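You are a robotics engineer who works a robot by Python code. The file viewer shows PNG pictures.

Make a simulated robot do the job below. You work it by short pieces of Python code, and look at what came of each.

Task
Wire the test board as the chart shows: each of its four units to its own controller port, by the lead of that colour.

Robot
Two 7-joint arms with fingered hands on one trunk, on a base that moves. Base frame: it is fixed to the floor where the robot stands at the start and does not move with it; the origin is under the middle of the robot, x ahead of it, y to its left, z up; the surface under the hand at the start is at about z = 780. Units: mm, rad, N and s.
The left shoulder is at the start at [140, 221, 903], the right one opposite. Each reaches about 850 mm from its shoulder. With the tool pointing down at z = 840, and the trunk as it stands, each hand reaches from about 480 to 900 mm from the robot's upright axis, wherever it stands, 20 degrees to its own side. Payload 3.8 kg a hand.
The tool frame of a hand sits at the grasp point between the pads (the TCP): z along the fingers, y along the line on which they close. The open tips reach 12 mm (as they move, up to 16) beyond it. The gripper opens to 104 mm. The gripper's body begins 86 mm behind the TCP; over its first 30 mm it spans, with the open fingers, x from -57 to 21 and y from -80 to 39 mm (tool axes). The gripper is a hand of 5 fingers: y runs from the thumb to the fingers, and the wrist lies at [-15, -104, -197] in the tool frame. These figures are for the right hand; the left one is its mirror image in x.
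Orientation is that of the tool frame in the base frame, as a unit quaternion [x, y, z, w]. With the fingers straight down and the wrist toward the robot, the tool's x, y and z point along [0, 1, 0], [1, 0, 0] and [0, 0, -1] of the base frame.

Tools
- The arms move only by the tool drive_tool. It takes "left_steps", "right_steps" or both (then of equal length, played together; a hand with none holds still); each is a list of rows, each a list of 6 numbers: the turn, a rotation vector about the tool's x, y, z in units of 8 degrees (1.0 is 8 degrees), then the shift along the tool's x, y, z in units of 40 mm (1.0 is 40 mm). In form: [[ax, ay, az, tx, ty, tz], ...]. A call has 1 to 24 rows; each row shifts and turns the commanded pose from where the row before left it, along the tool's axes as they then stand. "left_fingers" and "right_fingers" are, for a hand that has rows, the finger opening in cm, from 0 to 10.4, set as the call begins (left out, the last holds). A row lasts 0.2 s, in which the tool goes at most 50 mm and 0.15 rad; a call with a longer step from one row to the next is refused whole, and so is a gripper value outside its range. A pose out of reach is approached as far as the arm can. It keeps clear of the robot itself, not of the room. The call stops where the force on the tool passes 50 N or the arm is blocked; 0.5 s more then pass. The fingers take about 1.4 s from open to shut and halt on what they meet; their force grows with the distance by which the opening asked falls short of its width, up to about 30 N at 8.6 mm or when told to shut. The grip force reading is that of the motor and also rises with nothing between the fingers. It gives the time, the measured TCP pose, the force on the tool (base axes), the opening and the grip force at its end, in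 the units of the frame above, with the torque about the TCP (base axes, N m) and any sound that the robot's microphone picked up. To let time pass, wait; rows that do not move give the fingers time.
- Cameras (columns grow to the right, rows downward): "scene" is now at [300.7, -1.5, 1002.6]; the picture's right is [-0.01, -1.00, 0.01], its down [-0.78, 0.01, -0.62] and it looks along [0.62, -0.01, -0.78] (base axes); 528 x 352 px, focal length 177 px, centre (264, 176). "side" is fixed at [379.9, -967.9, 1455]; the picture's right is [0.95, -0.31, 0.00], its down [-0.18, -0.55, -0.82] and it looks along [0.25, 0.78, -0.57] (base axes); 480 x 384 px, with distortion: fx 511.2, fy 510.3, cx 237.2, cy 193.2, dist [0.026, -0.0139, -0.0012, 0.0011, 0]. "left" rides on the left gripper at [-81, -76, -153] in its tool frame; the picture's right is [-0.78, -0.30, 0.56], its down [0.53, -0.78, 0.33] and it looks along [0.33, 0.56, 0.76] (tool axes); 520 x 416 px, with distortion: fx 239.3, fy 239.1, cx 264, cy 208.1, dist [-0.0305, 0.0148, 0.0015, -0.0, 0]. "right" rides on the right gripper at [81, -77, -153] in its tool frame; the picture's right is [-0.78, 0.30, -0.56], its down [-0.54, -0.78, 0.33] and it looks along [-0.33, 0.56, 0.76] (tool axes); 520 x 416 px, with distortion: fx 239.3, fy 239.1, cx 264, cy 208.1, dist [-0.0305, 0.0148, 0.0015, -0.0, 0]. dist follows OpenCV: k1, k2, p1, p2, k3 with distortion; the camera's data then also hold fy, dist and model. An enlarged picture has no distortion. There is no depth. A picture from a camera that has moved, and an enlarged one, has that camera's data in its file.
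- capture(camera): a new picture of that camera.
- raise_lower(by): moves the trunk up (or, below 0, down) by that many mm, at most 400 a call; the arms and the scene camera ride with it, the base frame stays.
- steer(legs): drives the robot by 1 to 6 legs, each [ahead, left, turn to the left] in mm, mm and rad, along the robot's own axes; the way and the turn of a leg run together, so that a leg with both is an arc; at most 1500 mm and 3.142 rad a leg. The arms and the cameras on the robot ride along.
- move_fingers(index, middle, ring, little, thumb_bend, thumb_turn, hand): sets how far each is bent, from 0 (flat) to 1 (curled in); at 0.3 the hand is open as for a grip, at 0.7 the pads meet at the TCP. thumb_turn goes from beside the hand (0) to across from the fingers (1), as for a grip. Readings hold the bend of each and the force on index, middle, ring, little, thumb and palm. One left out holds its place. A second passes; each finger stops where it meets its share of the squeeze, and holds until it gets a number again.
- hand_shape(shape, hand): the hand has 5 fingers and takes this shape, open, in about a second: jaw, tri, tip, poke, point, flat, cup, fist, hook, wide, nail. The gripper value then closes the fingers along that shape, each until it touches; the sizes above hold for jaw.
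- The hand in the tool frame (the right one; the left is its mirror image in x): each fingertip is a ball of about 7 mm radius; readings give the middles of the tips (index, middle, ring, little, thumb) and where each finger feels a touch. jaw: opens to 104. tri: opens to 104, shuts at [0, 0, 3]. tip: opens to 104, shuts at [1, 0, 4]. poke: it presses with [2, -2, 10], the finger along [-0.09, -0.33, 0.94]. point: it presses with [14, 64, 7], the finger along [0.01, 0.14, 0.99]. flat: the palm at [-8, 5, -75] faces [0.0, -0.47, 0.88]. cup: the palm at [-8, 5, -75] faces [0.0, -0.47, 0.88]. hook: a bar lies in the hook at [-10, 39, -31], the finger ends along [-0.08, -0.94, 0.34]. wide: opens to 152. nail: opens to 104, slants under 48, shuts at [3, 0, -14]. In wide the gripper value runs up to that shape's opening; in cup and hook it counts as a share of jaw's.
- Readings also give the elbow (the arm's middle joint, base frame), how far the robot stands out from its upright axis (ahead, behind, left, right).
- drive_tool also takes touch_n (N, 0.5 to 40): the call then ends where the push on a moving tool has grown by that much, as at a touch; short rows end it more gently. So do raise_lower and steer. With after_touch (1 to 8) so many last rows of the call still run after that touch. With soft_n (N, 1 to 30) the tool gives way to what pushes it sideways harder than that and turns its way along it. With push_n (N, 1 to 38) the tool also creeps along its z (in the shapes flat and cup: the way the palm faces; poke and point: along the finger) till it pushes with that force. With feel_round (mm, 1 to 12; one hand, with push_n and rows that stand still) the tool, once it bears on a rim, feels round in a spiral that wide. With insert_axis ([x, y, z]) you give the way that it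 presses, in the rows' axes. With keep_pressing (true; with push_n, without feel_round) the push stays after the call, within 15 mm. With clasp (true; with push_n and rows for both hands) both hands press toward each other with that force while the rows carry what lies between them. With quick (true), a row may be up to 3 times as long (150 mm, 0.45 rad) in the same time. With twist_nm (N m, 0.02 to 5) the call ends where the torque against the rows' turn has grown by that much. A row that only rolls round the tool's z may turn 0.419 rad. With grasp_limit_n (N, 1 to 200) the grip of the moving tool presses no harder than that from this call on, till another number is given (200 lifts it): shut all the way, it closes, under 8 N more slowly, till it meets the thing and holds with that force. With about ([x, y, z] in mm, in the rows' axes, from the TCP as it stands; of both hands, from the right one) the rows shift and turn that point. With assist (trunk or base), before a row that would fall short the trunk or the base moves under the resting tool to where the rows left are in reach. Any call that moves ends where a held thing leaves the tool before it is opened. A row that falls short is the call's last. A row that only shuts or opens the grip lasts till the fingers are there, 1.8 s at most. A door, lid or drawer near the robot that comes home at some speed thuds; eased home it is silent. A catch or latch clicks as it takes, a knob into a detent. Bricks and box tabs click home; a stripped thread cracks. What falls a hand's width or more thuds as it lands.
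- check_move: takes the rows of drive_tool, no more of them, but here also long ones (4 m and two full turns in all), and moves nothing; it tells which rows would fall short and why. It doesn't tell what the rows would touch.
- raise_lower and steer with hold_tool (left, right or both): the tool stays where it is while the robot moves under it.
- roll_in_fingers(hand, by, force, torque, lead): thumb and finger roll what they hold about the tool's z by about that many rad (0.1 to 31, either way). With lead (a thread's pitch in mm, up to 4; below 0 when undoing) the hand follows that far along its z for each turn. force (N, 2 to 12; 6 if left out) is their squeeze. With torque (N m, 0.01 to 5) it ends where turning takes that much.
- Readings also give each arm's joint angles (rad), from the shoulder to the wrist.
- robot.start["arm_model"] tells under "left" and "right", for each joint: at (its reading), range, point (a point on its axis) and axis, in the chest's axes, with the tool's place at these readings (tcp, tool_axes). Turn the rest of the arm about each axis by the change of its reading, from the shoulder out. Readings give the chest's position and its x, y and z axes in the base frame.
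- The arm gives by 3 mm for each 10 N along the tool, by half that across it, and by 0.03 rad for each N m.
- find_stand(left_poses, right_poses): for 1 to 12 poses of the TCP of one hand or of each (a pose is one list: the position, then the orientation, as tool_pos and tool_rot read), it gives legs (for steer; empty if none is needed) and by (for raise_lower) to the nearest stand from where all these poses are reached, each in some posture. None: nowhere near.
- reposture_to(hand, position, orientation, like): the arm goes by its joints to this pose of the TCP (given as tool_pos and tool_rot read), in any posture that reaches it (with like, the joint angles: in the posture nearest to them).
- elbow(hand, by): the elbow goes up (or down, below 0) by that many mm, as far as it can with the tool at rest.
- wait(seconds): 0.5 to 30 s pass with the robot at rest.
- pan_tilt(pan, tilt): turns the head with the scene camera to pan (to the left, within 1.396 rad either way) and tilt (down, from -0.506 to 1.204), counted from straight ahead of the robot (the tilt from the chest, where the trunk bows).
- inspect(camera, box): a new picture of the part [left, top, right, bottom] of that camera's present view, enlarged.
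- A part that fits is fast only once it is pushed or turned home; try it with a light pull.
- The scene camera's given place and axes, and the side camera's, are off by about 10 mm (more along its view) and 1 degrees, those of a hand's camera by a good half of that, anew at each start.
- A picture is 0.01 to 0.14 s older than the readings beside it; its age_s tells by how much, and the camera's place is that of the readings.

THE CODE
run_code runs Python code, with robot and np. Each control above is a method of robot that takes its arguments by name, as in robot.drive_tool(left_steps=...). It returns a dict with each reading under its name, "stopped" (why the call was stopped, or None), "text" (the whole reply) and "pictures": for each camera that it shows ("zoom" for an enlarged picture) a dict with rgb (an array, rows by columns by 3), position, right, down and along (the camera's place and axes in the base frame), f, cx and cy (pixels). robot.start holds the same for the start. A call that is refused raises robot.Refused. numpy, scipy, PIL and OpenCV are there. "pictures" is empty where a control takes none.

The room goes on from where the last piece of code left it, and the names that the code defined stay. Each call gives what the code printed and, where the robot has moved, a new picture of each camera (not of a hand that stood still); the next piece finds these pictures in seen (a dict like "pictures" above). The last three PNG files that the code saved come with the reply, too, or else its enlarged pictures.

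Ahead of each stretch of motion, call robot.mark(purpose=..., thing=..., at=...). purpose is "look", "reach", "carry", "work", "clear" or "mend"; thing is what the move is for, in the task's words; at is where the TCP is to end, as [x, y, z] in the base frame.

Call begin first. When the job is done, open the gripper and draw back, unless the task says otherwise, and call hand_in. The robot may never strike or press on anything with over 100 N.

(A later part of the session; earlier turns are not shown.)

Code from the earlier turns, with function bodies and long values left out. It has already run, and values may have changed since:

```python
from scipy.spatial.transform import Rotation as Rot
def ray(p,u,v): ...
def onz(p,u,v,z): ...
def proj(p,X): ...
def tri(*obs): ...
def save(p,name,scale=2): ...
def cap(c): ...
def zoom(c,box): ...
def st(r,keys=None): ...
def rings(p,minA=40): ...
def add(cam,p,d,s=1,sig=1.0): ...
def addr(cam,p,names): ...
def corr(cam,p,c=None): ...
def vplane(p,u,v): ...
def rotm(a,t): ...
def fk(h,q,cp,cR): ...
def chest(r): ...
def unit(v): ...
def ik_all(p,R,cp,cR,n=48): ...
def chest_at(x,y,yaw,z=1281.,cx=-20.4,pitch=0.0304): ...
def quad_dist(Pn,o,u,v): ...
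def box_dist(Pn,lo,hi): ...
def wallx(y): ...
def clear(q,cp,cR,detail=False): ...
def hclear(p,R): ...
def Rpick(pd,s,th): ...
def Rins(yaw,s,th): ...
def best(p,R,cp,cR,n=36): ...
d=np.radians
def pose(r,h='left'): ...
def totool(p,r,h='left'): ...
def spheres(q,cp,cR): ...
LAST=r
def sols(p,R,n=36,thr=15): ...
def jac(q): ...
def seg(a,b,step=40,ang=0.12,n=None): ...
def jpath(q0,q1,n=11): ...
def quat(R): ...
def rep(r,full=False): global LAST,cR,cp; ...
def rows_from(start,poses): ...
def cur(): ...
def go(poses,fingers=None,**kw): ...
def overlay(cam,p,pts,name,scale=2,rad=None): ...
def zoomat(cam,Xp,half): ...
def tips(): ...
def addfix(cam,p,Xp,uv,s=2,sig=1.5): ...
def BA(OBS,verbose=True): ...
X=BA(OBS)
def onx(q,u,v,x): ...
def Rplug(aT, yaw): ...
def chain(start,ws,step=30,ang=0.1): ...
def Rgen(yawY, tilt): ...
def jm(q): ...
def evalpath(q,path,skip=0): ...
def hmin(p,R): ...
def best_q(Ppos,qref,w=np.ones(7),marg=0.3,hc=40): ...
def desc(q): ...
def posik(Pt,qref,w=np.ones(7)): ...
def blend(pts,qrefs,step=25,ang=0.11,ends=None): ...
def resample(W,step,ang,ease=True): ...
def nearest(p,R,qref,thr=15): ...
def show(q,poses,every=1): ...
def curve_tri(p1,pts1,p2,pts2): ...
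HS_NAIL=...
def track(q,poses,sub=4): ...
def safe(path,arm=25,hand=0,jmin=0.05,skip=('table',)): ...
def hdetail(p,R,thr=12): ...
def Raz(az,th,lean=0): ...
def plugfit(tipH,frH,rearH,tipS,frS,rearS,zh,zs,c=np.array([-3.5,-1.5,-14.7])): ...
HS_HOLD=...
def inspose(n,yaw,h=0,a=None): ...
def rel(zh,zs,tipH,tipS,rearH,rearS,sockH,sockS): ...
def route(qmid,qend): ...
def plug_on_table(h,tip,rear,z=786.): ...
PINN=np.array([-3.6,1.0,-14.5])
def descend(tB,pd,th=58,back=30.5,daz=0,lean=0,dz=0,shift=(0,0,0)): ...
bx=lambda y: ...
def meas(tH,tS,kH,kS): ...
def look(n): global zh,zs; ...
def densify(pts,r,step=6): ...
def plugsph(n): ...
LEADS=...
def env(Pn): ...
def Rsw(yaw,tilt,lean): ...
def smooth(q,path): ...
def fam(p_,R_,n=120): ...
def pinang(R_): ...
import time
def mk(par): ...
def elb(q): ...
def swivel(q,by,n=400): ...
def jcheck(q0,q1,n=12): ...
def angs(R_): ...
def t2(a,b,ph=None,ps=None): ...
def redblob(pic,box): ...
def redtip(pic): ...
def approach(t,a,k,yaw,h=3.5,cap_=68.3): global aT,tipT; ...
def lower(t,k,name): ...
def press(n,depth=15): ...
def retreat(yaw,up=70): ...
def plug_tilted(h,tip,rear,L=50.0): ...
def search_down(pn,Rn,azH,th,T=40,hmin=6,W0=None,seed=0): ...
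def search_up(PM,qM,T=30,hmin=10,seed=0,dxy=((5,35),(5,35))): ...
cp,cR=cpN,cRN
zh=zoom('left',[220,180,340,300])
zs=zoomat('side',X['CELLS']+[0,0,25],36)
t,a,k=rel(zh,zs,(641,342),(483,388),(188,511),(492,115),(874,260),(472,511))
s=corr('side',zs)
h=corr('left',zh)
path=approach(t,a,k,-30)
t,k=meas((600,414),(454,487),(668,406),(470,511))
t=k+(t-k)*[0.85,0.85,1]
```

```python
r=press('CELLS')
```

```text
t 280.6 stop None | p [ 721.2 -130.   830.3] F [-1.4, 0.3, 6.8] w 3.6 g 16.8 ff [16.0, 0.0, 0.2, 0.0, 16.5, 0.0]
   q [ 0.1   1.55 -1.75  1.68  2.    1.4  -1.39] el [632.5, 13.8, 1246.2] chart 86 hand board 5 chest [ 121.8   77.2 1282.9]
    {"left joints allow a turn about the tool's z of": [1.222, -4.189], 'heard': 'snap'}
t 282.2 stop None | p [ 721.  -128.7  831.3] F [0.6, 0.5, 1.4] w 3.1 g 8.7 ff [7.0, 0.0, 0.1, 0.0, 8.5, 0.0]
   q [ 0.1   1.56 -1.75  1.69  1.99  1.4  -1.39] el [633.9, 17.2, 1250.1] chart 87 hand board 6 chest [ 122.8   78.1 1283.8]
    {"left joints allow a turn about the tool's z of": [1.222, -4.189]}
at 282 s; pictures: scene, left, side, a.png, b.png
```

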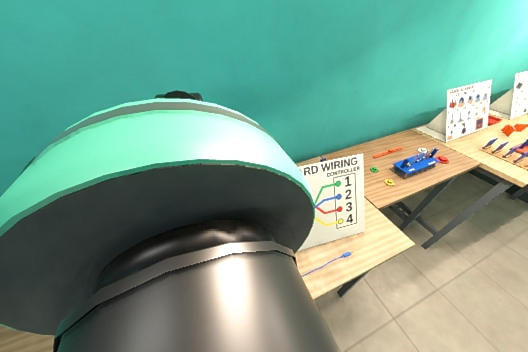

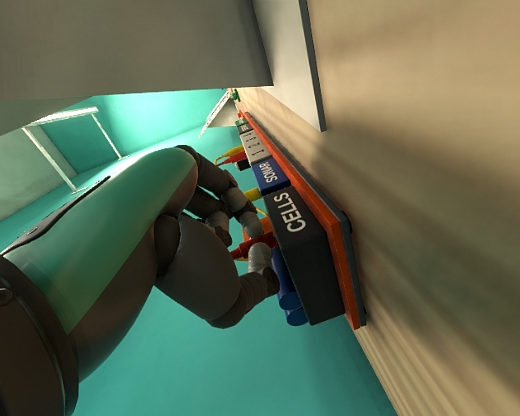

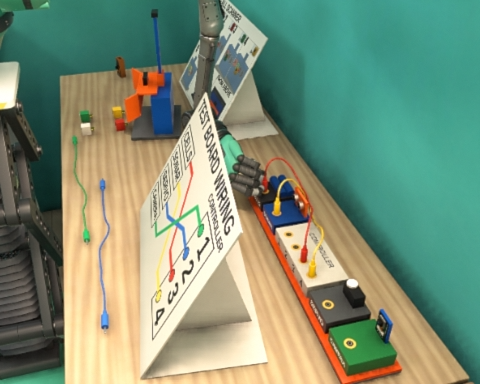

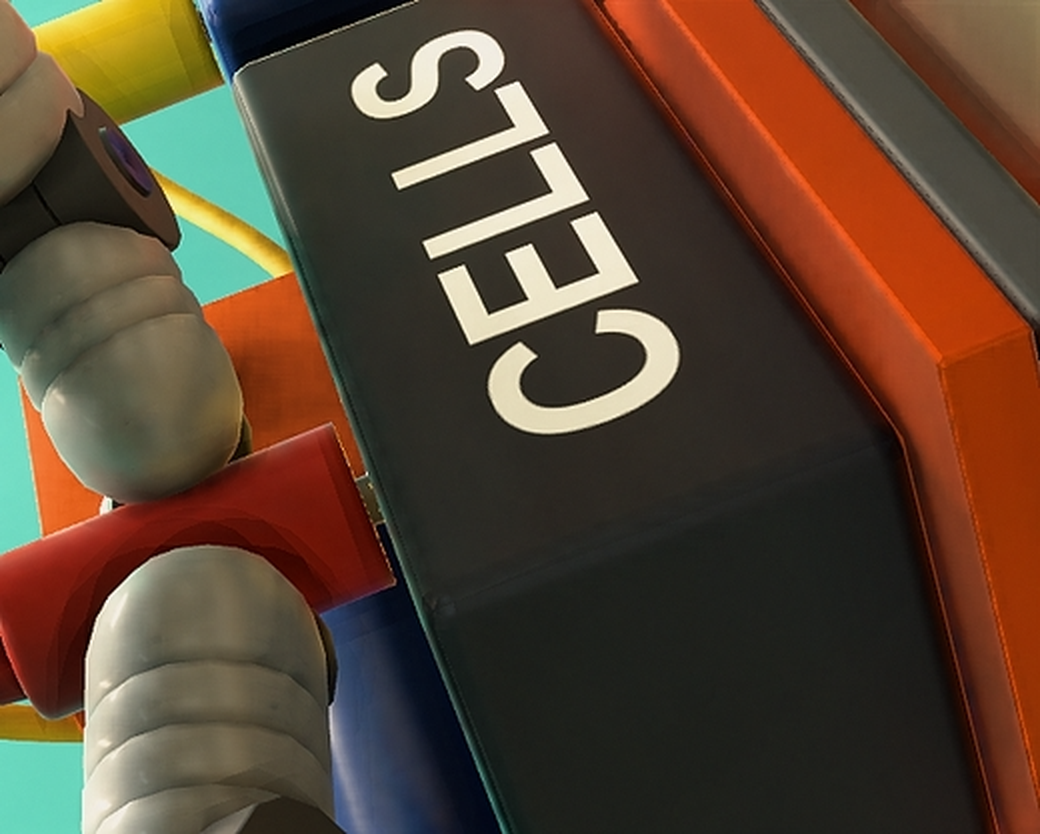

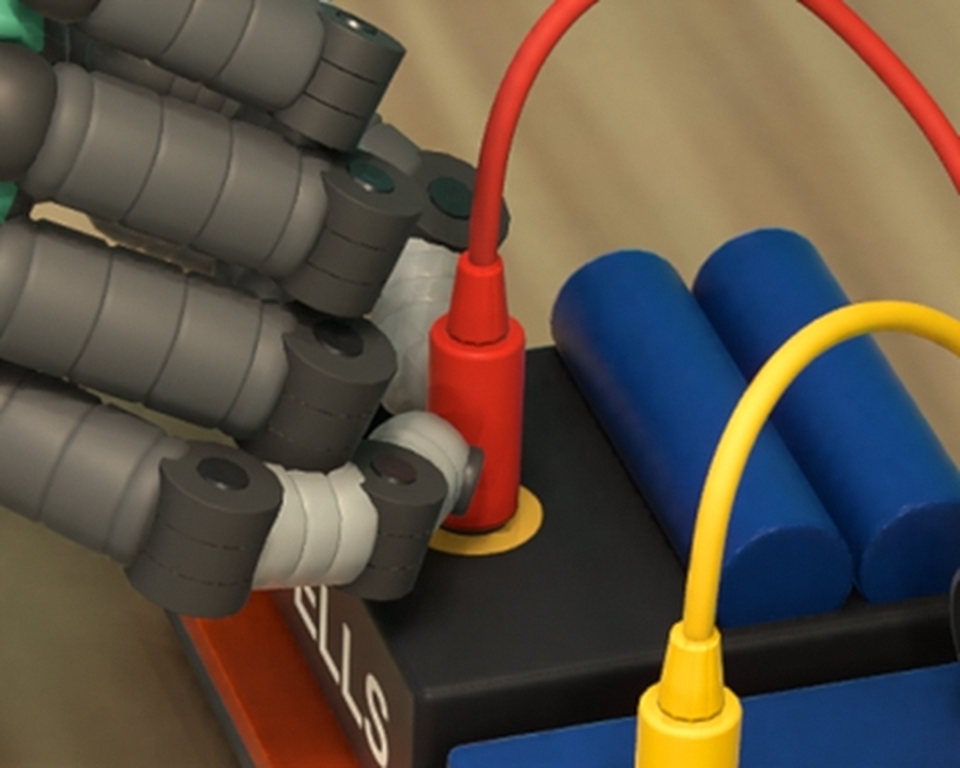

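```python
def zon(pic,u,v,xy):
    o,dd=ray(pic,u/2-.25,v/2-.25);n_=unit(np.r_[dd[:2],0]);s_=((np.r_[xy[:2],0]-o)@n_)/(dd@n_);P_=o+s_*dd;return P_
s=corr('side',zs)
print('red top',zon(s,479,259,X['CELLS']),'body rear',zon(s,476,333,X['CELLS']),'sock',zon(s,470,511,X['CELLS']))
print('yellow top',zon(s,697,631,X['SONAR']),'body rear',zon(s,691,703,X['SONAR']))
z2=zoomat('side',X['p3']+[0,-15,20],28);save(z2,'/tmp/a.png');z3=zoomat('side',X['CELLS']+[0,0,10],12);save(z3,'/tmp/b.png')
```

```text
red top [ 716.04 -122.39  857.71] body rear [ 715.99 -122.37  846.77] sock [ 715.99 -122.37  819.95]
yellow top [ 712.57 -202.61  856.8 ] body rear [ 712.34 -202.51  846.46]
at 282 s; pictures: a.png, b.png
```

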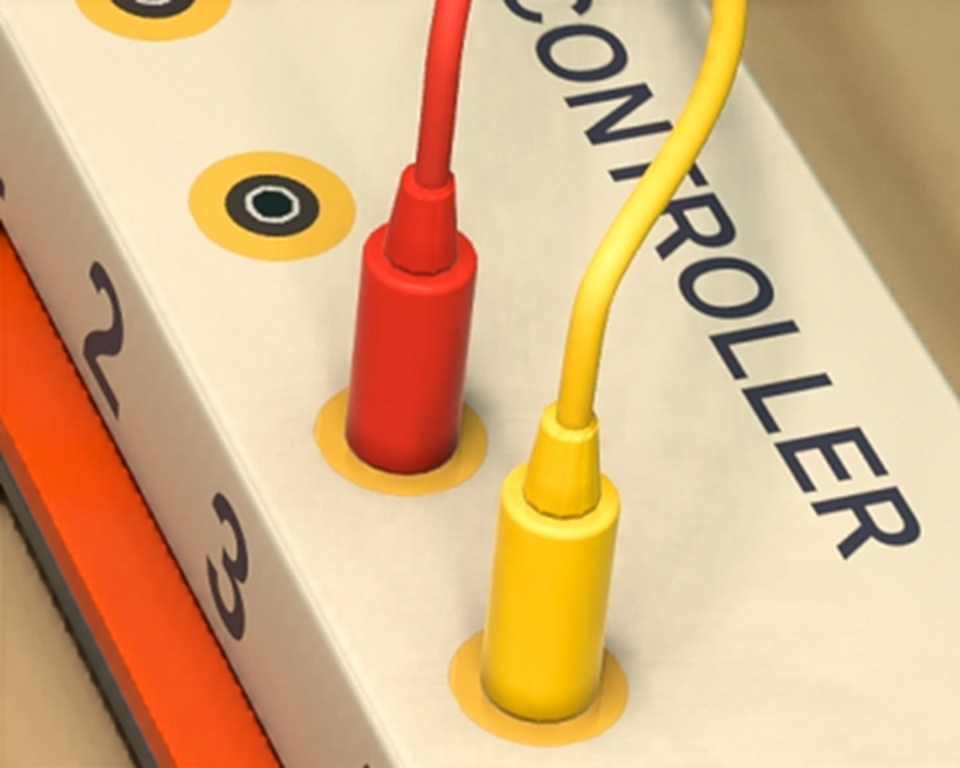

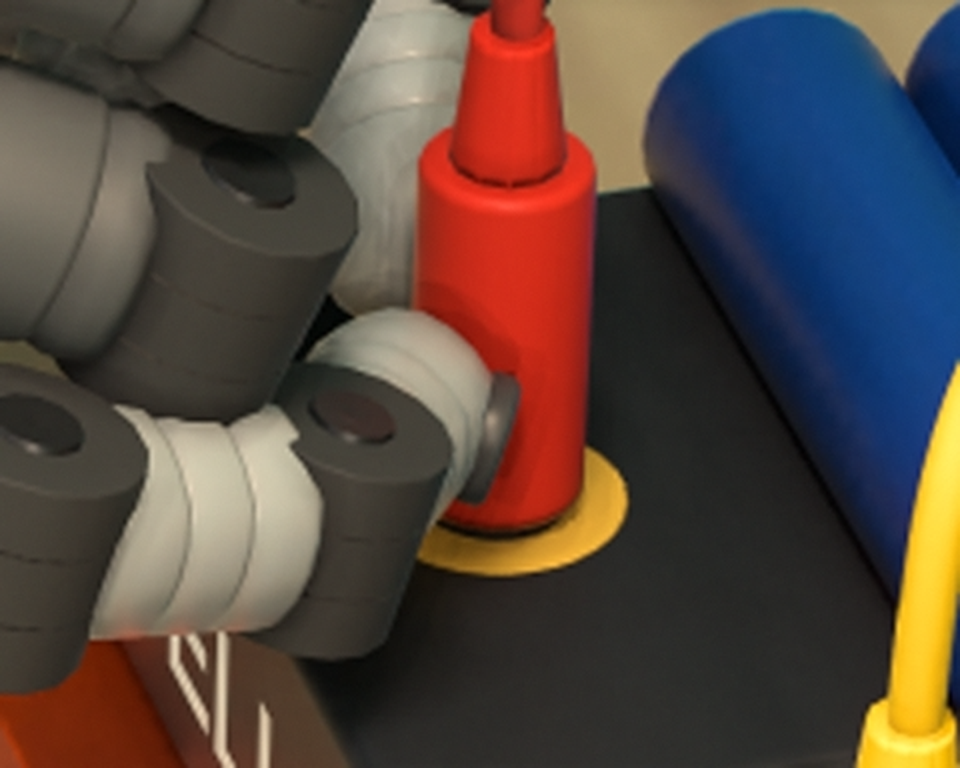

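```python
p,R=cur()
r=go([(p+[0,0,-1.6*i],R) for i in range(1,6)],touch_n=11);look('CELLS')
s=corr('side',zs)
```

```text
t 283.6 stop None | p [ 722.2 -129.3  827.1] F [-1.1, 0.5, 10.0] w 3.8 g 17.7 ff [16.2, 0.1, 0.1, 0.0, 16.2, 0.1]
   q [ 0.1   1.54 -1.75  1.67  2.    1.41 -1.39] el [636.3, 15.8, 1244.4] chart 86 hand board 1 chest [ 122.    78.1 1283.7]
    {"left joints allow a turn about the tool's z of": [1.222, -4.189]}
at 284 s; pictures: scene, left, side, a.png, b.png
```

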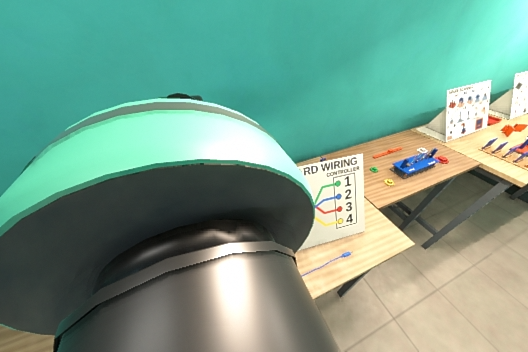

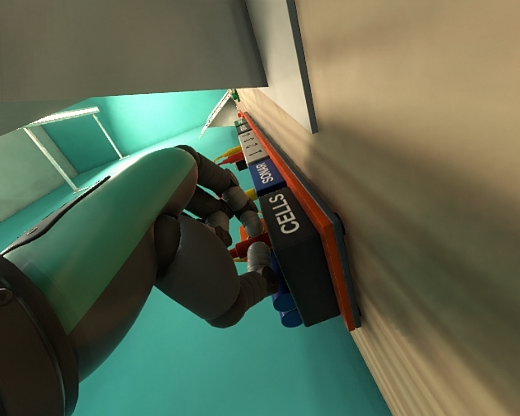

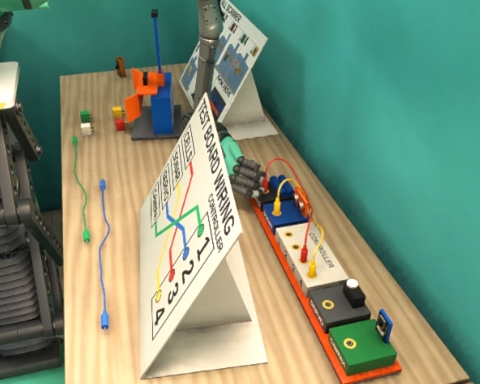

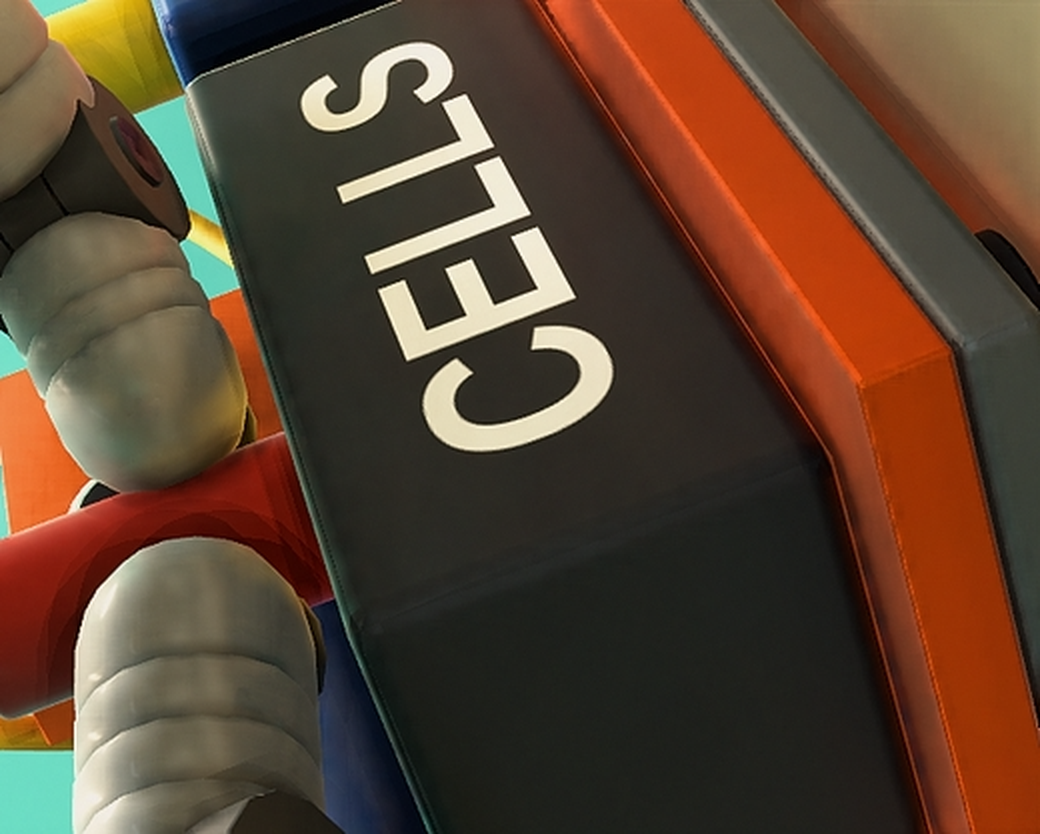

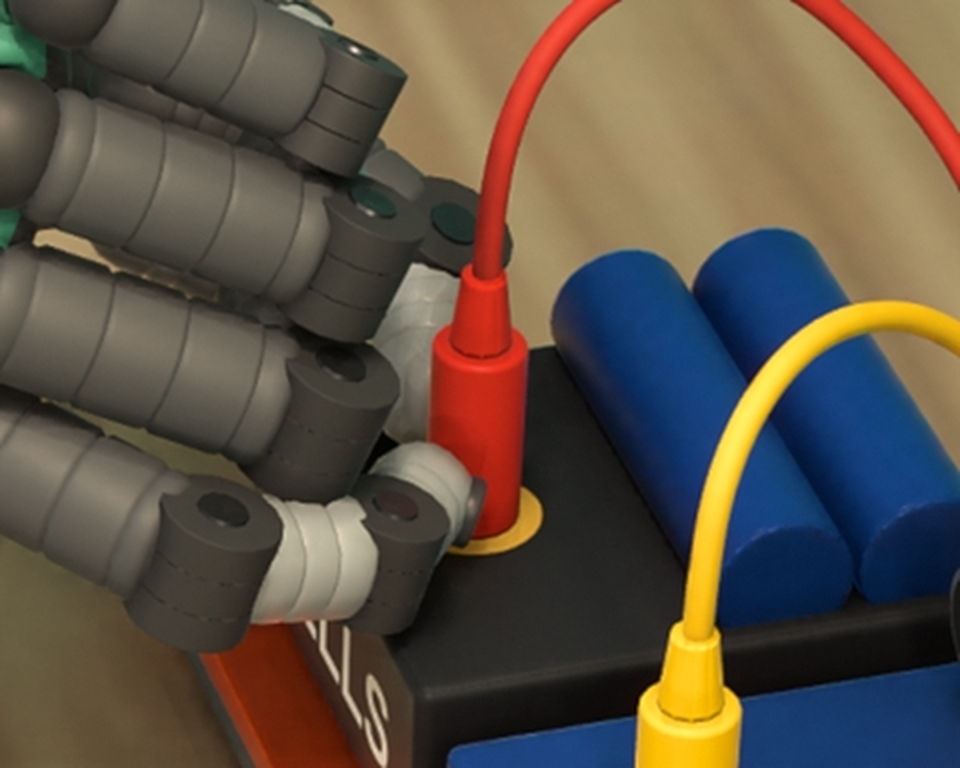

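```python
print(zon(s,483,271,X['CELLS']))
p,R=cur();up=7.3
r=go([(p+[0,0,up*i/3],R) for i in range(1,4)]+[(p+[0,0,up],R)]*2);look('CELLS')
```

```text
[ 716.54 -122.59  855.96]
t 285.0 stop None | p [ 721.4 -129.3  830.3] F [0.1, -0.1, -3.0] w 3.3 g 8.0 ff [7.9, 0.1, 0.1, 0.0, 7.8, 0.0]
   q [ 0.1   1.55 -1.74  1.69  2.    1.4  -1.39] el [635.5, 15.9, 1248.5] chart 87 hand board 4 chest [ 125.3   77.6 1283.4]
    {"left joints allow a turn about the tool's z of": [1.222, -4.189]}
at 285 s; pictures: scene, side, a.png, b.png
```

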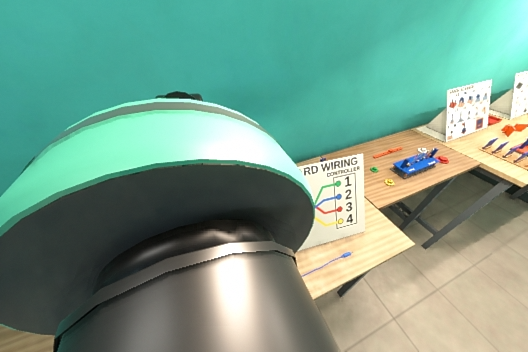

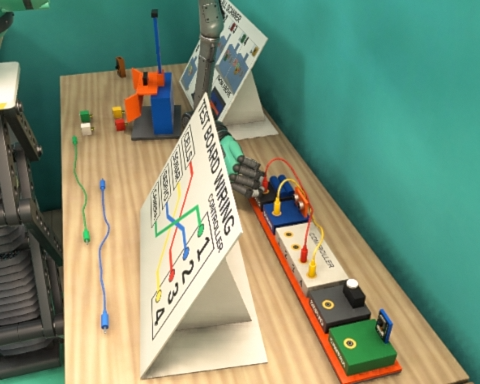

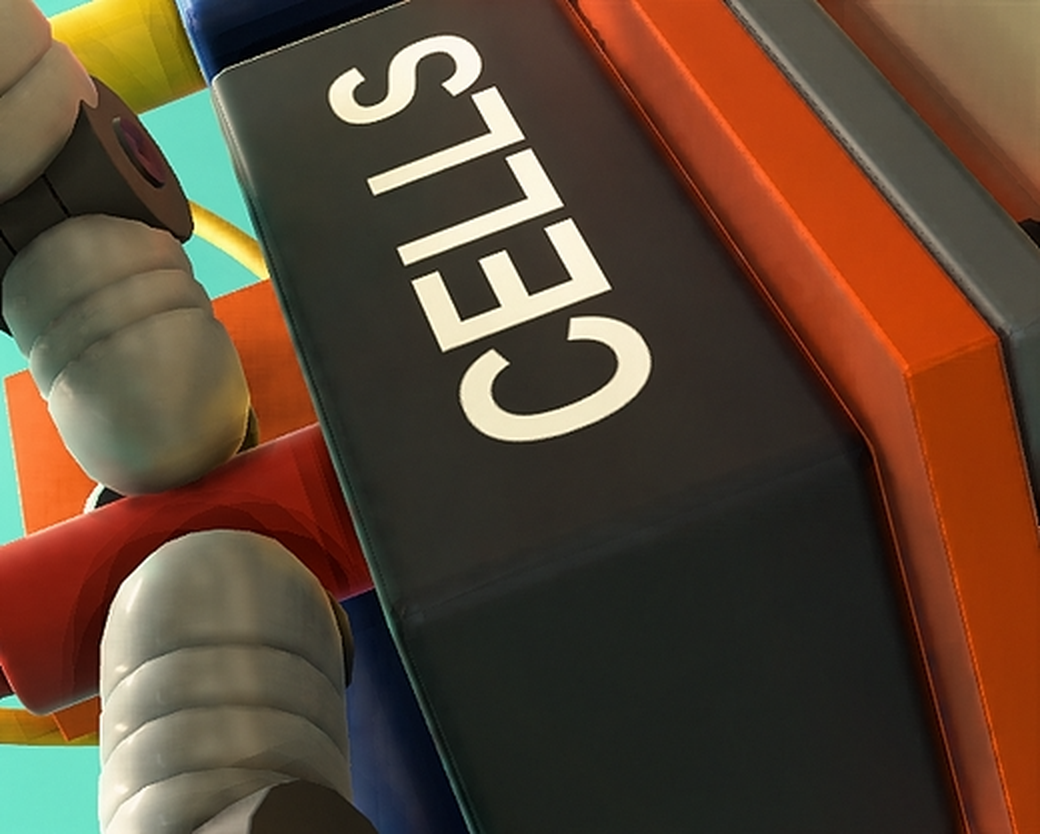

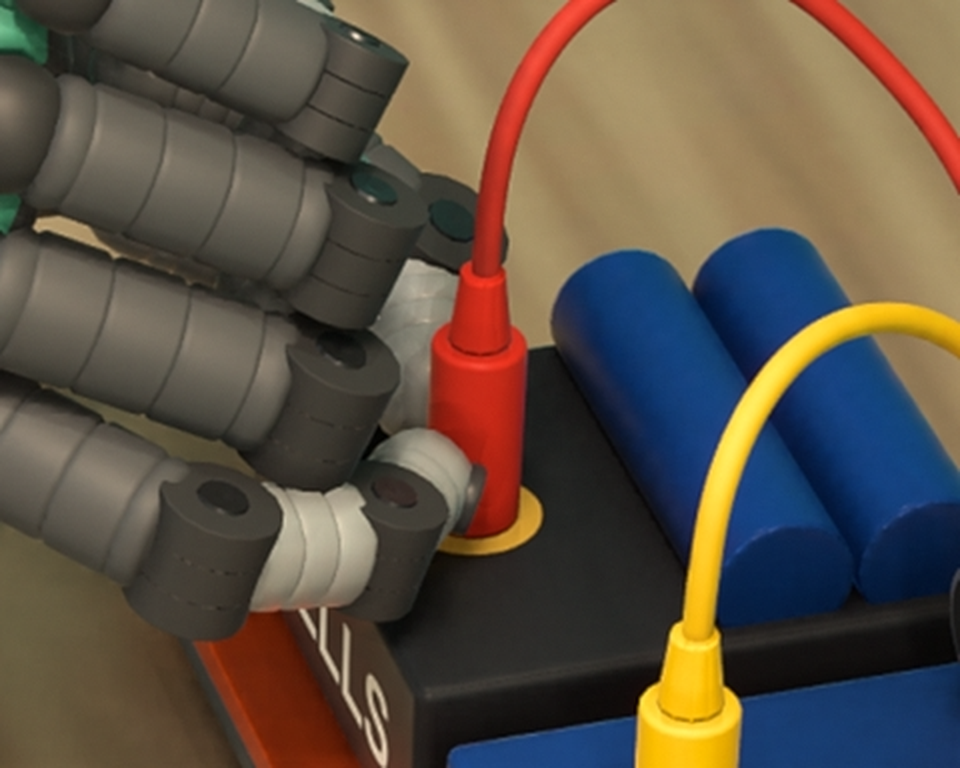

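```python
cpN,cRN=cp.copy(),cR.copy();HS=HS_NAIL
LEADS['red']=np.r_[plugsph('p3'),plugsph('CELLS')]
zb=zoomat('side',np.array([349,-345,786.]),30);save(zb,'/tmp/a.png')
zg=zoomat('side',np.array([339,-112,786.]),30);save(zg,'/tmp/b.png')
for nm,g_,az in (('blue',[348.5,-342,790.],-92),('green',[339,-109,790.],-92)):
  for bxy in (((127,56),(0,60),(-100,80),(-200,100)) if nm=='blue' else ((0,140),(-100,140),(-200,140),(-200,0))):
    cp,cR=chest_at(*bxy,-1.61)
    Rn=Raz(d(az-5),d(59));pn=np.array(g_)-Rn@PINN
    o=sorted([x for x in sols(pn,Rn,70) if x[1][5]<0 and x[1][6]>0 and x[1][0]<1.5 and x[1][2]<1.3],key=lambda x:x[1][0]+x[1][2])
    print(nm,bxy)
    for c,qq in o[::max(1,len(o)//3)]: print('     ',int(c),qq,elb(qq).round())
cp,cR=cpN,cRN
```

```text
blue (127, 56)
      22 [ 0.18  0.66 -0.98  1.8  -0.29 -1.58  2.69] [ 507.  -31. 1040.]
      59 [-0.02  0.51 -0.71  1.8  -0.47 -1.51  2.51] [ 475.   14. 1015.]
      50 [-0.16  0.33 -0.5   1.8  -0.63 -1.4   2.34] [432.  52. 999.]
      24 [-0.25  0.13 -0.33  1.8  -0.77 -1.27  2.18] [379.  81. 993.]
blue (0, 60)
      99 [ 0.55  1.08 -1.44  1.83  0.   -1.34  2.98] [ 462.  -62. 1141.]
      124 [-0.11  0.83 -0.58  1.83 -0.25 -1.29  2.57] [ 427.   29. 1070.]
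      122 [-0.31  0.42 -0.16  1.83 -0.48 -1.15  2.17] [ 338.   89. 1017.]
blue (-100, 80)
      155 [ 0.72  1.22 -1.6   1.68  0.07 -1.06  2.99] [ 383.  -38. 1181.]
      143 [-0.18  0.93 -0.4   1.68 -0.13 -1.05  2.49] [ 350.   54. 1095.]
      134 [-0.28  0.45  0.07  1.68 -0.3  -0.95  1.97] [ 253.   98. 1021.]
      16 [-0.15 -0.02  0.44  1.68 -0.4  -0.8   1.43] [128.  79. 988.]
blue (-200, 100)
      159 [ 0.8   1.27 -1.67  1.43  0.12 -0.76  2.95] [ 288.  -17. 1195.]
      145 [-0.16  0.9  -0.19  1.43 -0.01 -0.79  2.24] [ 247.   71. 1092.]
      120 [-0.1   0.35  0.37  1.43 -0.14 -0.75  1.53] [ 133.   77. 1008.]
green (0, 140)
      63 [-0.43  1.09 -0.74  2.11 -0.43 -1.41  2.98] [ 473.  151. 1134.]
      63 [-0.76  0.73 -0.29  2.11 -0.6  -1.23  2.65] [ 416.  243. 1103.]
      63 [-0.84  0.33 -0.06  2.11 -0.71 -1.    2.32] [ 322.  301. 1079.]
green (-100, 140)
      156 [-0.9   1.13 -0.18  2.03 -0.41 -1.1   2.96] [ 387.  188. 1179.]
      152 [-0.94  0.73  0.06  2.03 -0.47 -0.94  2.58] [ 324.  266. 1134.]
      113 [-0.88  0.34  0.23  2.03 -0.46 -0.78  2.15] [ 232.  305. 1089.]
green (-200, 140)
      163 [-1.13  1.13  0.14  1.85 -0.37 -0.79  2.97] [ 291.  201. 1204.]
      157 [-0.97  0.69  0.31  1.85 -0.29 -0.66  2.38] [ 221.  274. 1137.]
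      104 [-0.77  0.28  0.51  1.85 -0.07 -0.58  1.69] [ 122.  288. 1068.]
green (-200, 0)
      82 [-1.12  0.15  0.58  1.89 -0.13 -0.27  1.83] [  92.  220. 1140.]
      68 [-1.08  0.09  0.63  1.89  0.06 -0.27  1.57] [  75.  218. 1129.]
      54 [-1.03  0.03  0.67  1.89  0.25 -0.28  1.32] [  58.  213. 1117.]
      40 [-0.98 -0.03  0.72  1.89  0.41 -0.3   1.09] [  42.  207. 1105.]
      22 [-0.93 -0.09  0.77  1.89  0.54 -0.33  0.89] [  26.  199. 1094.]
at 285 s; pictures: a.png, b.png
```

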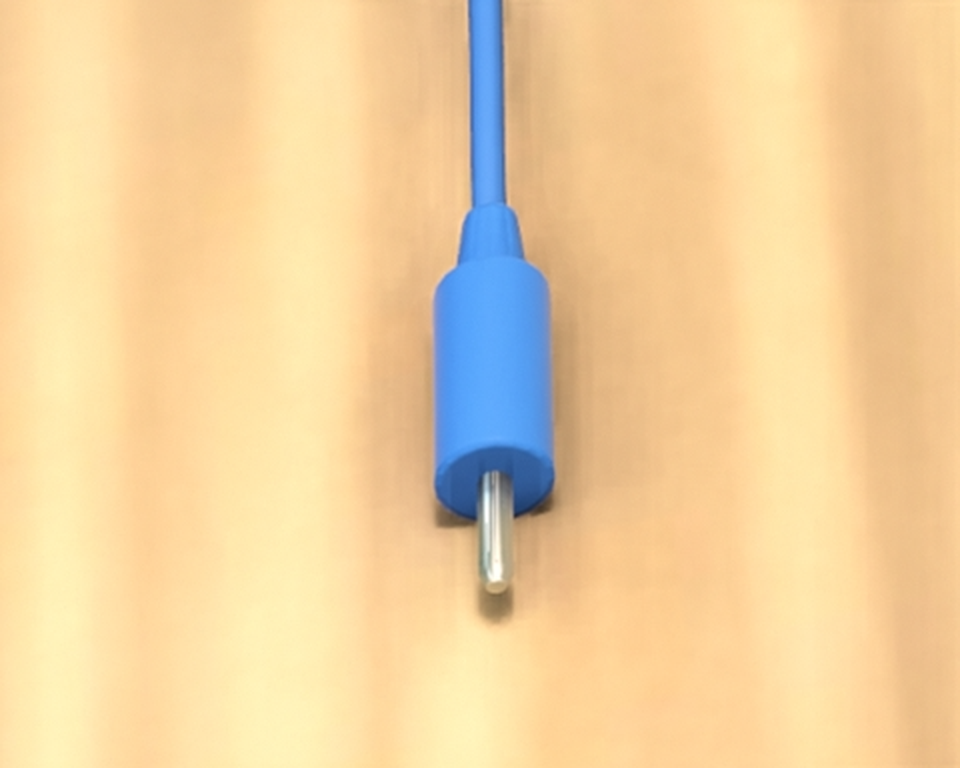

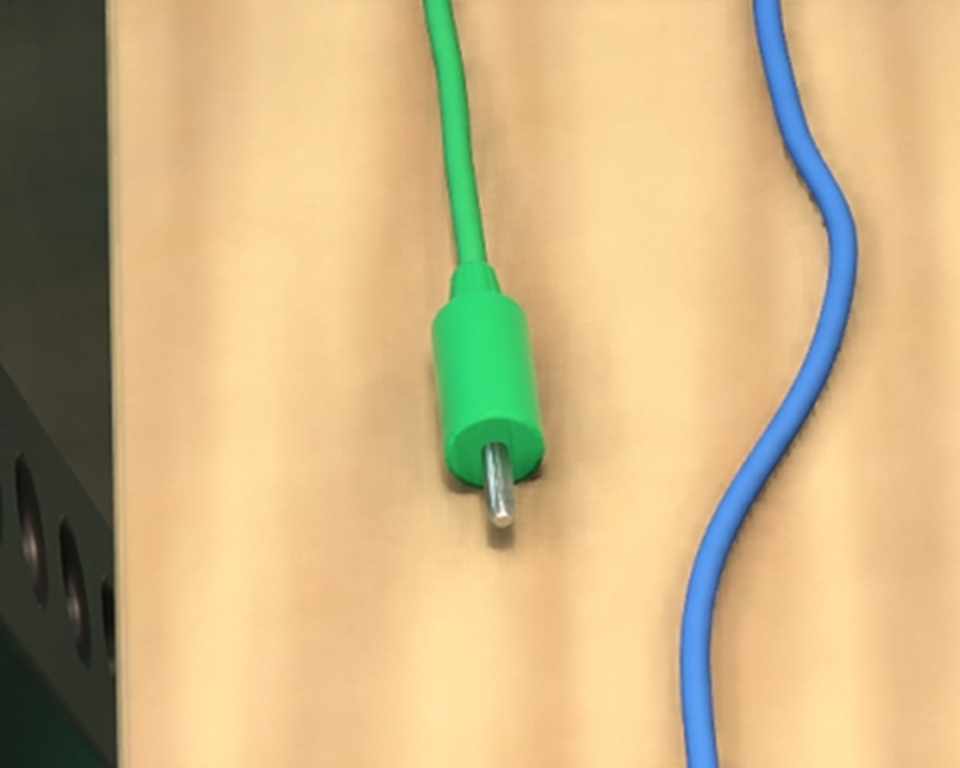

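```python
tBl,pdBl=plug_on_table(corr('side',zb),(495,586),(488,212));tG,pdG=plug_on_table(corr('side',zg),(502,520),(473,270))
azBl=np.degrees(np.arctan2(pdBl[1],pdBl[0]))
Rb=Raz(d(azBl-4),d(59));gb=tBl-30.5*pdBl;gb[2]=790;pb=gb-Rb@PINN;print(pb,hclear(pb,Rb))
B1=np.array([-185,80.]);cp1,cR1=chest_at(*B1,-1.62,z=1283);shB=cp1-chest_at(126.8,56.1,-1.62,z=1283)[0];cp1,cR1=cpN+shB,cRN
p,R=cur();q=np.array(LAST['left_joint angles']);ret=retreat(-30,80);q1=track(q,ret)[-1]
T_=pb-shB;T_[2]=1095;print(T_)
rng=np.random.default_rng(0);res=[];t0=time.time()
while time.time()-t0<70:
    cp,cR=cpN,cRN
    aT_=(azBl-4+rng.uniform(-45,0),59+rng.uniform(-25,10),rng.uniform(-25,10));RT=Raz(*[d(v) for v in aT_])
    f=rng.uniform(0.4,0.7);R1=ret[-1][1]@Rot.from_rotvec(Rot.from_matrix(ret[-1][1].T@RT).as_rotvec()*f).as_matrix();R1=Rot.from_rotvec(rng.normal(0,0.15,3)).as_matrix()@R1
    W1=(np.array([rng.uniform(720,760),rng.uniform(-260,-180),rng.uniform(990,1060)]),R1)
    path=resample([ret[-1]]+chain(ret[-1],[W1,(T_,RT)],step=12),36,0.135)
    hc=min(min(hclear(*w).values()) for w in path)
    if hc<25: continue
    m,qs=smooth(q1,path);ca=min(clear(x,cp,cR) for x in qs[::3])
    if ca<30 or min(jm(x) for x in qs)<0.1: continue
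    cp,cR=cp1,cR1
    f2=rng.uniform(0.3,0.9);R2=RT@Rot.from_rotvec(Rot.from_matrix(RT.T@Rb).as_rotvec()*f2).as_matrix()
    dn=resample([(T_+shB,RT)]+chain((T_+shB,RT),[(pb+[0,0,160],R2),(pb+[0,0,45],Rb)],step=12),32,0.12)
    m2,qs2=smooth(qs[-1],dn+[(pb+[0,0,20],Rb),(pb,Rb)])
    res.append(dict(m=round(max(m,m2),2),j=round(min(jm(x) for x in np.r_[qs,qs2]),2),n=len(path)+len(dn),aT=np.round(aT_),qT=qs[-1],q=qs2[-1],path=path,dn=dn))
cp,cR=cpN,cRN
print(len(res));good=[x for x in res if x['j']>0.08];good.sort(key=lambda x:x['m']+0.01*x['n']);print(len(good))
for x in good[:10]: print({k:v for k,v in x.items() if k not in('path','dn')})
```

```text
tip [ 347.45 -372.82  786.  ] len 50.8 az -95.5
tip [ 339.24 -139.59  786.  ] len 51.0 az -90.7
[ 348.66 -346.62  775.72] {'chart': 6, 'gusset': 38, 'wall': 474, 'table': 2, 'board': 275, 'parts': 345, 'chart2': 527, 'scanner': 448, 'yellow': 291, 'red': 289, 'bat': 357}
[ 660.46 -370.52 1095.  ]
85
0
at 285 s; pictures: none, as the robot has not moved
```

```python
print(hdetail(pb,Rb,15))
for x in sorted(res,key=lambda x:x['m'])[:14]: print({k:v for k,v in x.items() if k not in('path','dn')})
cp,cR=cp1,cR1
o=sorted([x for x in sols(pb,Rb,150) if x[1][0]<1.5 and x[1][2]<1.3],key=lambda x:(x[1][5]>0,x[1][0]+x[1][2]))
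for c,qq in o[::3]: print('     ',int(c),qq,elb(qq).round())
cp,cR=cpN,cRN
```

```text
[('chart', [-3.0, 51.0, -36.0], 6), ('chart', [-3.0, 36.0, -16.0], 12), ('chart', [10.0, 34.0, -27.0], 13), ('table', [-2.0, -38.0, -21.0], 5), ('table', [-3.0, 36.0, -16.0], 2), ('table', [10.0, 34.0, -27.0], 4), ('table', [26.0, 31.0, -35.0], 2), ('table', [42.0, 25.0, -45.0], 3), ('table', [42.0, 0.0, -45.0], 4)]
{'m': np.float64(0.28), 'j': np.float64(0.0), 'n': 30, 'aT': array([-143.,   39.,    3.]), 'qT': array([-0.32,  2.39, -0.93,  1.72,  1.4 ,  0.85,  1.93]), 'q': array([-1.15,  2.57, -0.46,  1.75,  2.85,  0.55,  1.28])}
{'m': np.float64(0.29), 'j': np.float64(0.0), 'n': 30, 'aT': array([-132.,   46.,   -7.]), 'qT': array([ 0.12,  2.3 , -1.01,  1.97,  1.84,  0.43,  1.21]), 'q': array([-1.1 ,  2.57, -0.47,  1.78,  2.86,  0.54,  1.26])}
{'m': np.float64(0.29), 'j': np.float64(0.0), 'n': 30, 'aT': array([-144.,   38.,    0.]), 'qT': array([-0.31,  2.37, -0.94,  1.72,  1.42,  0.87,  1.85]), 'q': array([-1.15,  2.57, -0.45,  1.75,  2.86,  0.55,  1.27])}
{'m': np.float64(0.31), 'j': np.float64(0.0), 'n': 31, 'aT': array([-129.,   58.,  -16.]), 'qT': array([-0.03,  2.44, -0.89,  2.11,  2.54,  0.52,  0.53]), 'q': array([-1.12,  2.57, -0.46,  1.77,  2.86,  0.54,  1.26])}
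{'m': np.float64(0.31), 'j': np.float64(0.0), 'n': 31, 'aT': array([-140.,   37.,   -4.]), 'qT': array([-0.15,  2.29, -0.98,  1.79,  1.49,  0.78,  1.68]), 'q': array([-1.1 ,  2.57, -0.47,  1.78,  2.86,  0.54,  1.25])}
{'m': np.float64(0.31), 'j': np.float64(0.0), 'n': 32, 'aT': array([-124.,   41.,    6.]), 'qT': array([ 0.28,  2.25, -1.03,  1.95,  1.64,  0.19,  1.6 ]), 'q': array([-1.12,  2.57, -0.47,  1.77,  2.85,  0.54,  1.26])}
{'m': np.float64(0.32), 'j': np.float64(0.0), 'n': 31, 'aT': array([-126.,   40.,    6.]), 'qT': array([-0.11,  2.42, -0.94,  1.93,  1.7 ,  0.5 ,  1.75]), 'q': array([-1.15,  1.95, -0.11,  1.64,  2.81,  0.62,  0.63])}
{'m': np.float64(0.32), 'j': np.float64(0.0), 'n': 30, 'aT': array([-137.,   47.,   -6.]), 'qT': array([-0.07,  2.37, -0.96,  1.91,  1.65,  0.55,  1.47]), 'q': array([-1.12,  2.57, -0.47,  1.77,  2.86,  0.54,  1.26])}
{'m': np.float64(0.32), 'j': np.float64(0.0), 'n': 31, 'aT': array([-133.,   34.,    0.]), 'qT': array([-0.07,  2.3 , -1.  ,  1.86,  1.58,  0.67,  1.7 ]), 'q': array([-1.13,  2.57, -0.46,  1.76,  2.86,  0.55,  1.26])}
{'m': np.float64(0.32), 'j': np.float64(0.0), 'n': 31, 'aT': array([-133.,   36.,    4.]), 'qT': array([-0.13,  2.35, -0.97,  1.84,  1.51,  0.65,  1.85]), 'q': array([-1.1 ,  2.57, -0.47,  1.78,  2.86,  0.54,  1.25])}
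{'m': np.float64(0.33), 'j': np.float64(0.0), 'n': 31, 'aT': array([-125.,   39.,    4.]), 'qT': array([-0.09,  2.4 , -0.95,  1.96,  1.8 ,  0.52,  1.62]), 'q': array([-1.15,  2.01, -0.14,  1.65,  2.85,  0.65,  0.66])}
{'m': np.float64(0.33), 'j': np.float64(0.0), 'n': 30, 'aT': array([-122.,   46.,    2.]), 'qT': array([ 0.32,  2.26, -1.01,  2.01,  2.57,  0.14,  0.61]), 'q': array([-1.13,  2.57, -0.46,  1.76,  2.86,  0.55,  1.26])}
{'m': np.float64(0.34), 'j': np.float64(0.0), 'n': 30, 'aT': array([-136.,   47.,   -2.]), 'qT': array([-0.19,  2.45, -0.93,  1.89,  1.61,  0.59,  1.63]), 'q': array([-1.12,  2.57, -0.47,  1.77,  2.86,  0.54,  1.26])}
{'m': np.float64(0.36), 'j': np.float64(0.0), 'n': 31, 'aT': array([-118.,   38.,    0.]), 'qT': array([ 0.16,  2.3 , -1.01,  2.06,  2.3 ,  0.4 ,  1.02]), 'q': array([-1.11,  2.57, -0.47,  1.77,  2.84,  0.54,  1.27])}
      164 [ 1.42  1.19 -2.54  1.5   0.07 -0.75 -2.96] [ 291.  -80. 1236.]
      157 [ 0.4   1.31 -1.24  1.5   0.03 -0.77  2.89] [ 304.   -8. 1189.]
      155 [ 0.12  1.26 -0.89  1.5   0.01 -0.77  2.77] [ 302.   10. 1174.]
      152 [-0.07  1.2  -0.62  1.5   0.   -0.77  2.66] [ 297.   26. 1157.]
      150 [-0.18  1.12 -0.43  1.5  -0.01 -0.77  2.54] [ 289.   41. 1141.]
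      148 [-0.25  1.03 -0.29  1.5  -0.02 -0.77  2.42] [ 279.   54. 1124.]
      145 [-0.28  0.95 -0.17  1.5  -0.04 -0.76  2.31] [ 267.   66. 1107.]
      143 [-0.3   0.86 -0.07  1.5  -0.05 -0.76  2.19] [ 253.   75. 1090.]
      141 [-0.3   0.77  0.02  1.5  -0.06 -0.76  2.07] [ 237.   82. 1074.]
      139 [-0.3   0.68  0.11  1.5  -0.07 -0.75  1.95] [ 219.   86. 1059.]
      138 [-0.28  0.59  0.18  1.5  -0.08 -0.75  1.84] [ 201.   88. 1045.]
      136 [-0.26  0.5   0.26  1.5  -0.09 -0.74  1.72] [ 181.   88. 1032.]
      131 [-0.23  0.41  0.33  1.5  -0.09 -0.73  1.6 ] [ 160.   85. 1020.]
      115 [-0.19  0.33  0.41  1.5  -0.1  -0.72  1.47] [ 139.   79. 1010.]
      96 [-0.15  0.25  0.49  1.5  -0.1  -0.72  1.35] [ 118.   71. 1002.]
      75 [-0.11  0.17  0.56  1.5  -0.1  -0.71  1.23] [ 98.  61. 996.]
      56 [-0.05  0.1   0.64  1.5  -0.11 -0.7   1.1 ] [ 78.  49. 992.]
      38 [ 0.    0.03  0.73  1.5  -0.11 -0.69  0.98] [ 59.  35. 990.]
      21 [ 0.07 -0.04  0.82  1.5  -0.1  -0.68  0.85] [ 41.  19. 991.]
at 285 s; pictures: none, as the robot has not moved
```

```python
def search_lift(q0,P0,R0,PH,T=60,seed=0,hmin=8,ah=((-140,-105),(15,40),(-25,10))):
    rng=np.random.default_rng(seed);res=[];t0=time.time();a0=np.array(angs(R0),float);n0=0
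    while time.time()-t0<T:
        aH=np.array([rng.uniform(*v) for v in ah]);ws=[]
        for z,f in ((rng.uniform(50,110),rng.uniform(0.2,1.0)),(rng.uniform(180,280),rng.uniform(0.6,1.3))):
            a=a0+(aH-a0)*f+rng.normal(0,1,3)*[12,7,9];u=z/(PH[2]-P0[2]);P_=P0+(PH-P0)*u+np.r_[rng.uniform(-30,5),rng.uniform(-60,10),0];ws.append((P_,Raz(*[d(v) for v in a]),a.round()))
        path=resample([(P0,R0)]+chain((P0,R0),[w[:2] for w in ws]+[(PH,Raz(*[d(v) for v in aH]))],step=14),22,0.1)
        if min(min(v for k,v in hclear(*w).items()) for w in path[1:8])<hmin: continue
        n0+=1;m,qs=smooth(q0,path)
        res.append(dict(m=round(m,2),j=round(min(jm(x) for x in qs[2:]),2),n=len(path),a=[w[2].tolist() for w in ws]+[aH.round().tolist()],q=qs[-1],path=path))
    good=[x for x in res if x['j']>0.1 and x['q'][5]>0 and x['q'][0]+x['q'][2]<-0.6];good.sort(key=lambda x:x['m']+0.012*x['n']);print(n0,len(good))
    for x in good[:8]: print({k:v for k,v in x.items() if k!='path'})
    return good,res
cp,cR=cp1,cR1;HS=HS_HOLD
for qp in ([0.12,1.26,-0.89,1.5,0.01,-0.77,2.77],[-0.18,1.12,-0.43,1.5,-0.01,-0.77,2.54]):
    q0=track(np.array(qp),[(pb,Rb),(pb+[0,0,24],Rb)])[-1]
    good,res=search_lift(q0,pb+[0,0,24],Rb,np.array([320,-435,1215.]),T=45)
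cp,cR=cpN,cRN;HS=HS_NAIL
```

```text
370 1
{'m': np.float64(0.54), 'j': np.float64(0.11), 'n': 24, 'a': [[-128.0, 52.0, 17.0], [-114.0, 44.0, 8.0], [-125.0, 34.0, 4.0]], 'q': array([ 0.03,  2.45, -0.68,  1.84,  1.36,  0.23,  2.24])}
369 0
at 285 s; pictures: none, as the robot has not moved
```

```python
def flow(q,goals,h=0.02):
    q=np.array(q,float);out=[q.copy()]
    for gq in goals:
        for _ in range(400):
            J=jac(q)[2];nv=np.linalg.svd(J)[2][-1];e=np.array(gq)-q;e=e-nv*(nv@e);n_=np.linalg.norm(e)
            if n_<0.06: break
            q=q+e*min(1,h/n_);out.append(q.copy())
    return np.array(out)
def posesof(qs): return [fk('left',x,cp,cR)[:2] for x in qs]
cp,cR=cp1,cR1;HS=HS_HOLD
qH=np.array([-0.04,2.33,-0.77,1.77,1.57,0.7,1.7]);print(fk('left',qH,cp,cR)[0],angs(fk('left',qH,cp,cR)[1]))
q0=track(np.array([0.12,1.26,-0.89,1.5,0.01,-0.77,2.77]),[(pb,Rb),(pb+[0,0,24],Rb)])[-1];print(q0)
for Pc,qc in (([330,-400,900],[0.1,1.6,-0.9,1.6,0.3,0.0,2.4]),([330,-400,960],[0.1,1.8,-0.9,1.7,0.3,0.0,2.4])):
    qc=np.array(qc,float);w=np.array([1,1,1,1,30,30,30.]);qc=posik(np.array(Pc,float),qc,w);print('qc',qc,angs(fk('left',qc,cp,cR)[1]))
    qs=flow(q0,[qc,qH]);W=posesof(qs)
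    for i in range(0,len(qs),12): print('  ',W[i][0].round(),angs(W[i][1]),qs[i],min(hclear(*W[i]).values()))
    print('  ',W[-1][0].round(),angs(W[-1][1]),qs[-1])
cp,cR=cpN,cRN;HS=HS_NAIL
```

```text
[ 312.88 -429.64 1210.05] (-140, 26, -14)
[ 0.11  1.34 -0.88  1.58  0.06 -0.79  2.77]
qc [ 0.16  1.56 -0.84  1.5   0.3  -0.    2.4 ] (-133, 47, 6)
   [ 349. -347.  800.] (-99, 59, 0) [ 0.11  1.34 -0.88  1.58  0.06 -0.79  2.77] 22
   [ 346. -362.  814.] (-107, 58, 4) [ 0.13  1.4  -0.88  1.56  0.12 -0.59  2.68] 25
   [ 341. -377.  837.] (-116, 55, 6) [ 0.16  1.45 -0.88  1.54  0.18 -0.39  2.59] 35
   [ 336. -390.  867.] (-125, 51, 7) [ 0.18  1.51 -0.89  1.52  0.24 -0.18  2.5 ] 46
   [ 334. -395.  902.] (-131, 48, 7) [ 0.21  1.58 -0.91  1.51  0.32 -0.01  2.42] 55
   [ 340. -387.  953.] (-134, 44, 8) [ 0.24  1.73 -0.95  1.56  0.4   0.13  2.43] 70
   [ 344. -381. 1012.] (-137, 40, 7) [ 0.34  1.86 -1.03  1.62  0.48  0.26  2.43] 92
   [ 345. -376. 1085.] (-140, 34, 4) [ 0.46  1.99 -1.09  1.67  0.55  0.38  2.41] 124
   [ 336. -376. 1184.] (-142, 28, -4) [ 0.61  2.11 -1.1   1.74  0.61  0.47  2.38] 182
   [ 331. -378. 1205.] (-143, 26, -6) [ 0.64  2.12 -1.09  1.76  0.62  0.48  2.37]
qc [ 0.16  1.74 -0.82  1.63  0.3  -0.    2.4 ] (-137, 51, 2)
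   [ 349. -347.  800.] (-99, 59, 0) [ 0.11  1.34 -0.88  1.58  0.06 -0.79  2.77] 22
   [ 350. -365.  830.] (-108, 58, 2) [ 0.13  1.44 -0.87  1.59  0.12 -0.6   2.68] 29
   [ 348. -379.  866.] (-117, 56, 3) [ 0.15  1.53 -0.87  1.61  0.18 -0.41  2.6 ] 45
   [ 342. -391.  907.] (-126, 54, 3) [ 0.16  1.63 -0.85  1.62  0.23 -0.22  2.5 ] 63
   [ 332. -398.  953.] (-135, 51, 3) [ 0.14  1.73 -0.81  1.63  0.27 -0.03  2.45] 85
   [ 325. -388.  996.] (-139, 47, 6) [ 0.14  1.86 -0.83  1.66  0.33  0.14  2.51] 105
   [ 317. -382. 1050.] (-143, 41, 6) [ 0.25  1.97 -0.91  1.7   0.39  0.3   2.52] 132
   [ 312. -380. 1113.] (-145, 34, 4) [ 0.4   2.04 -0.99  1.73  0.47  0.42  2.5 ] 161
   [ 315. -380. 1181.] (-146, 28, -3) [ 0.58  2.1  -1.06  1.76  0.55  0.49  2.43] 193
   [ 318. -380. 1206.] (-145, 26, -6) [ 0.64  2.11 -1.08  1.76  0.58  0.49  2.41]
at 285 s; pictures: none, as the robot has not moved
```

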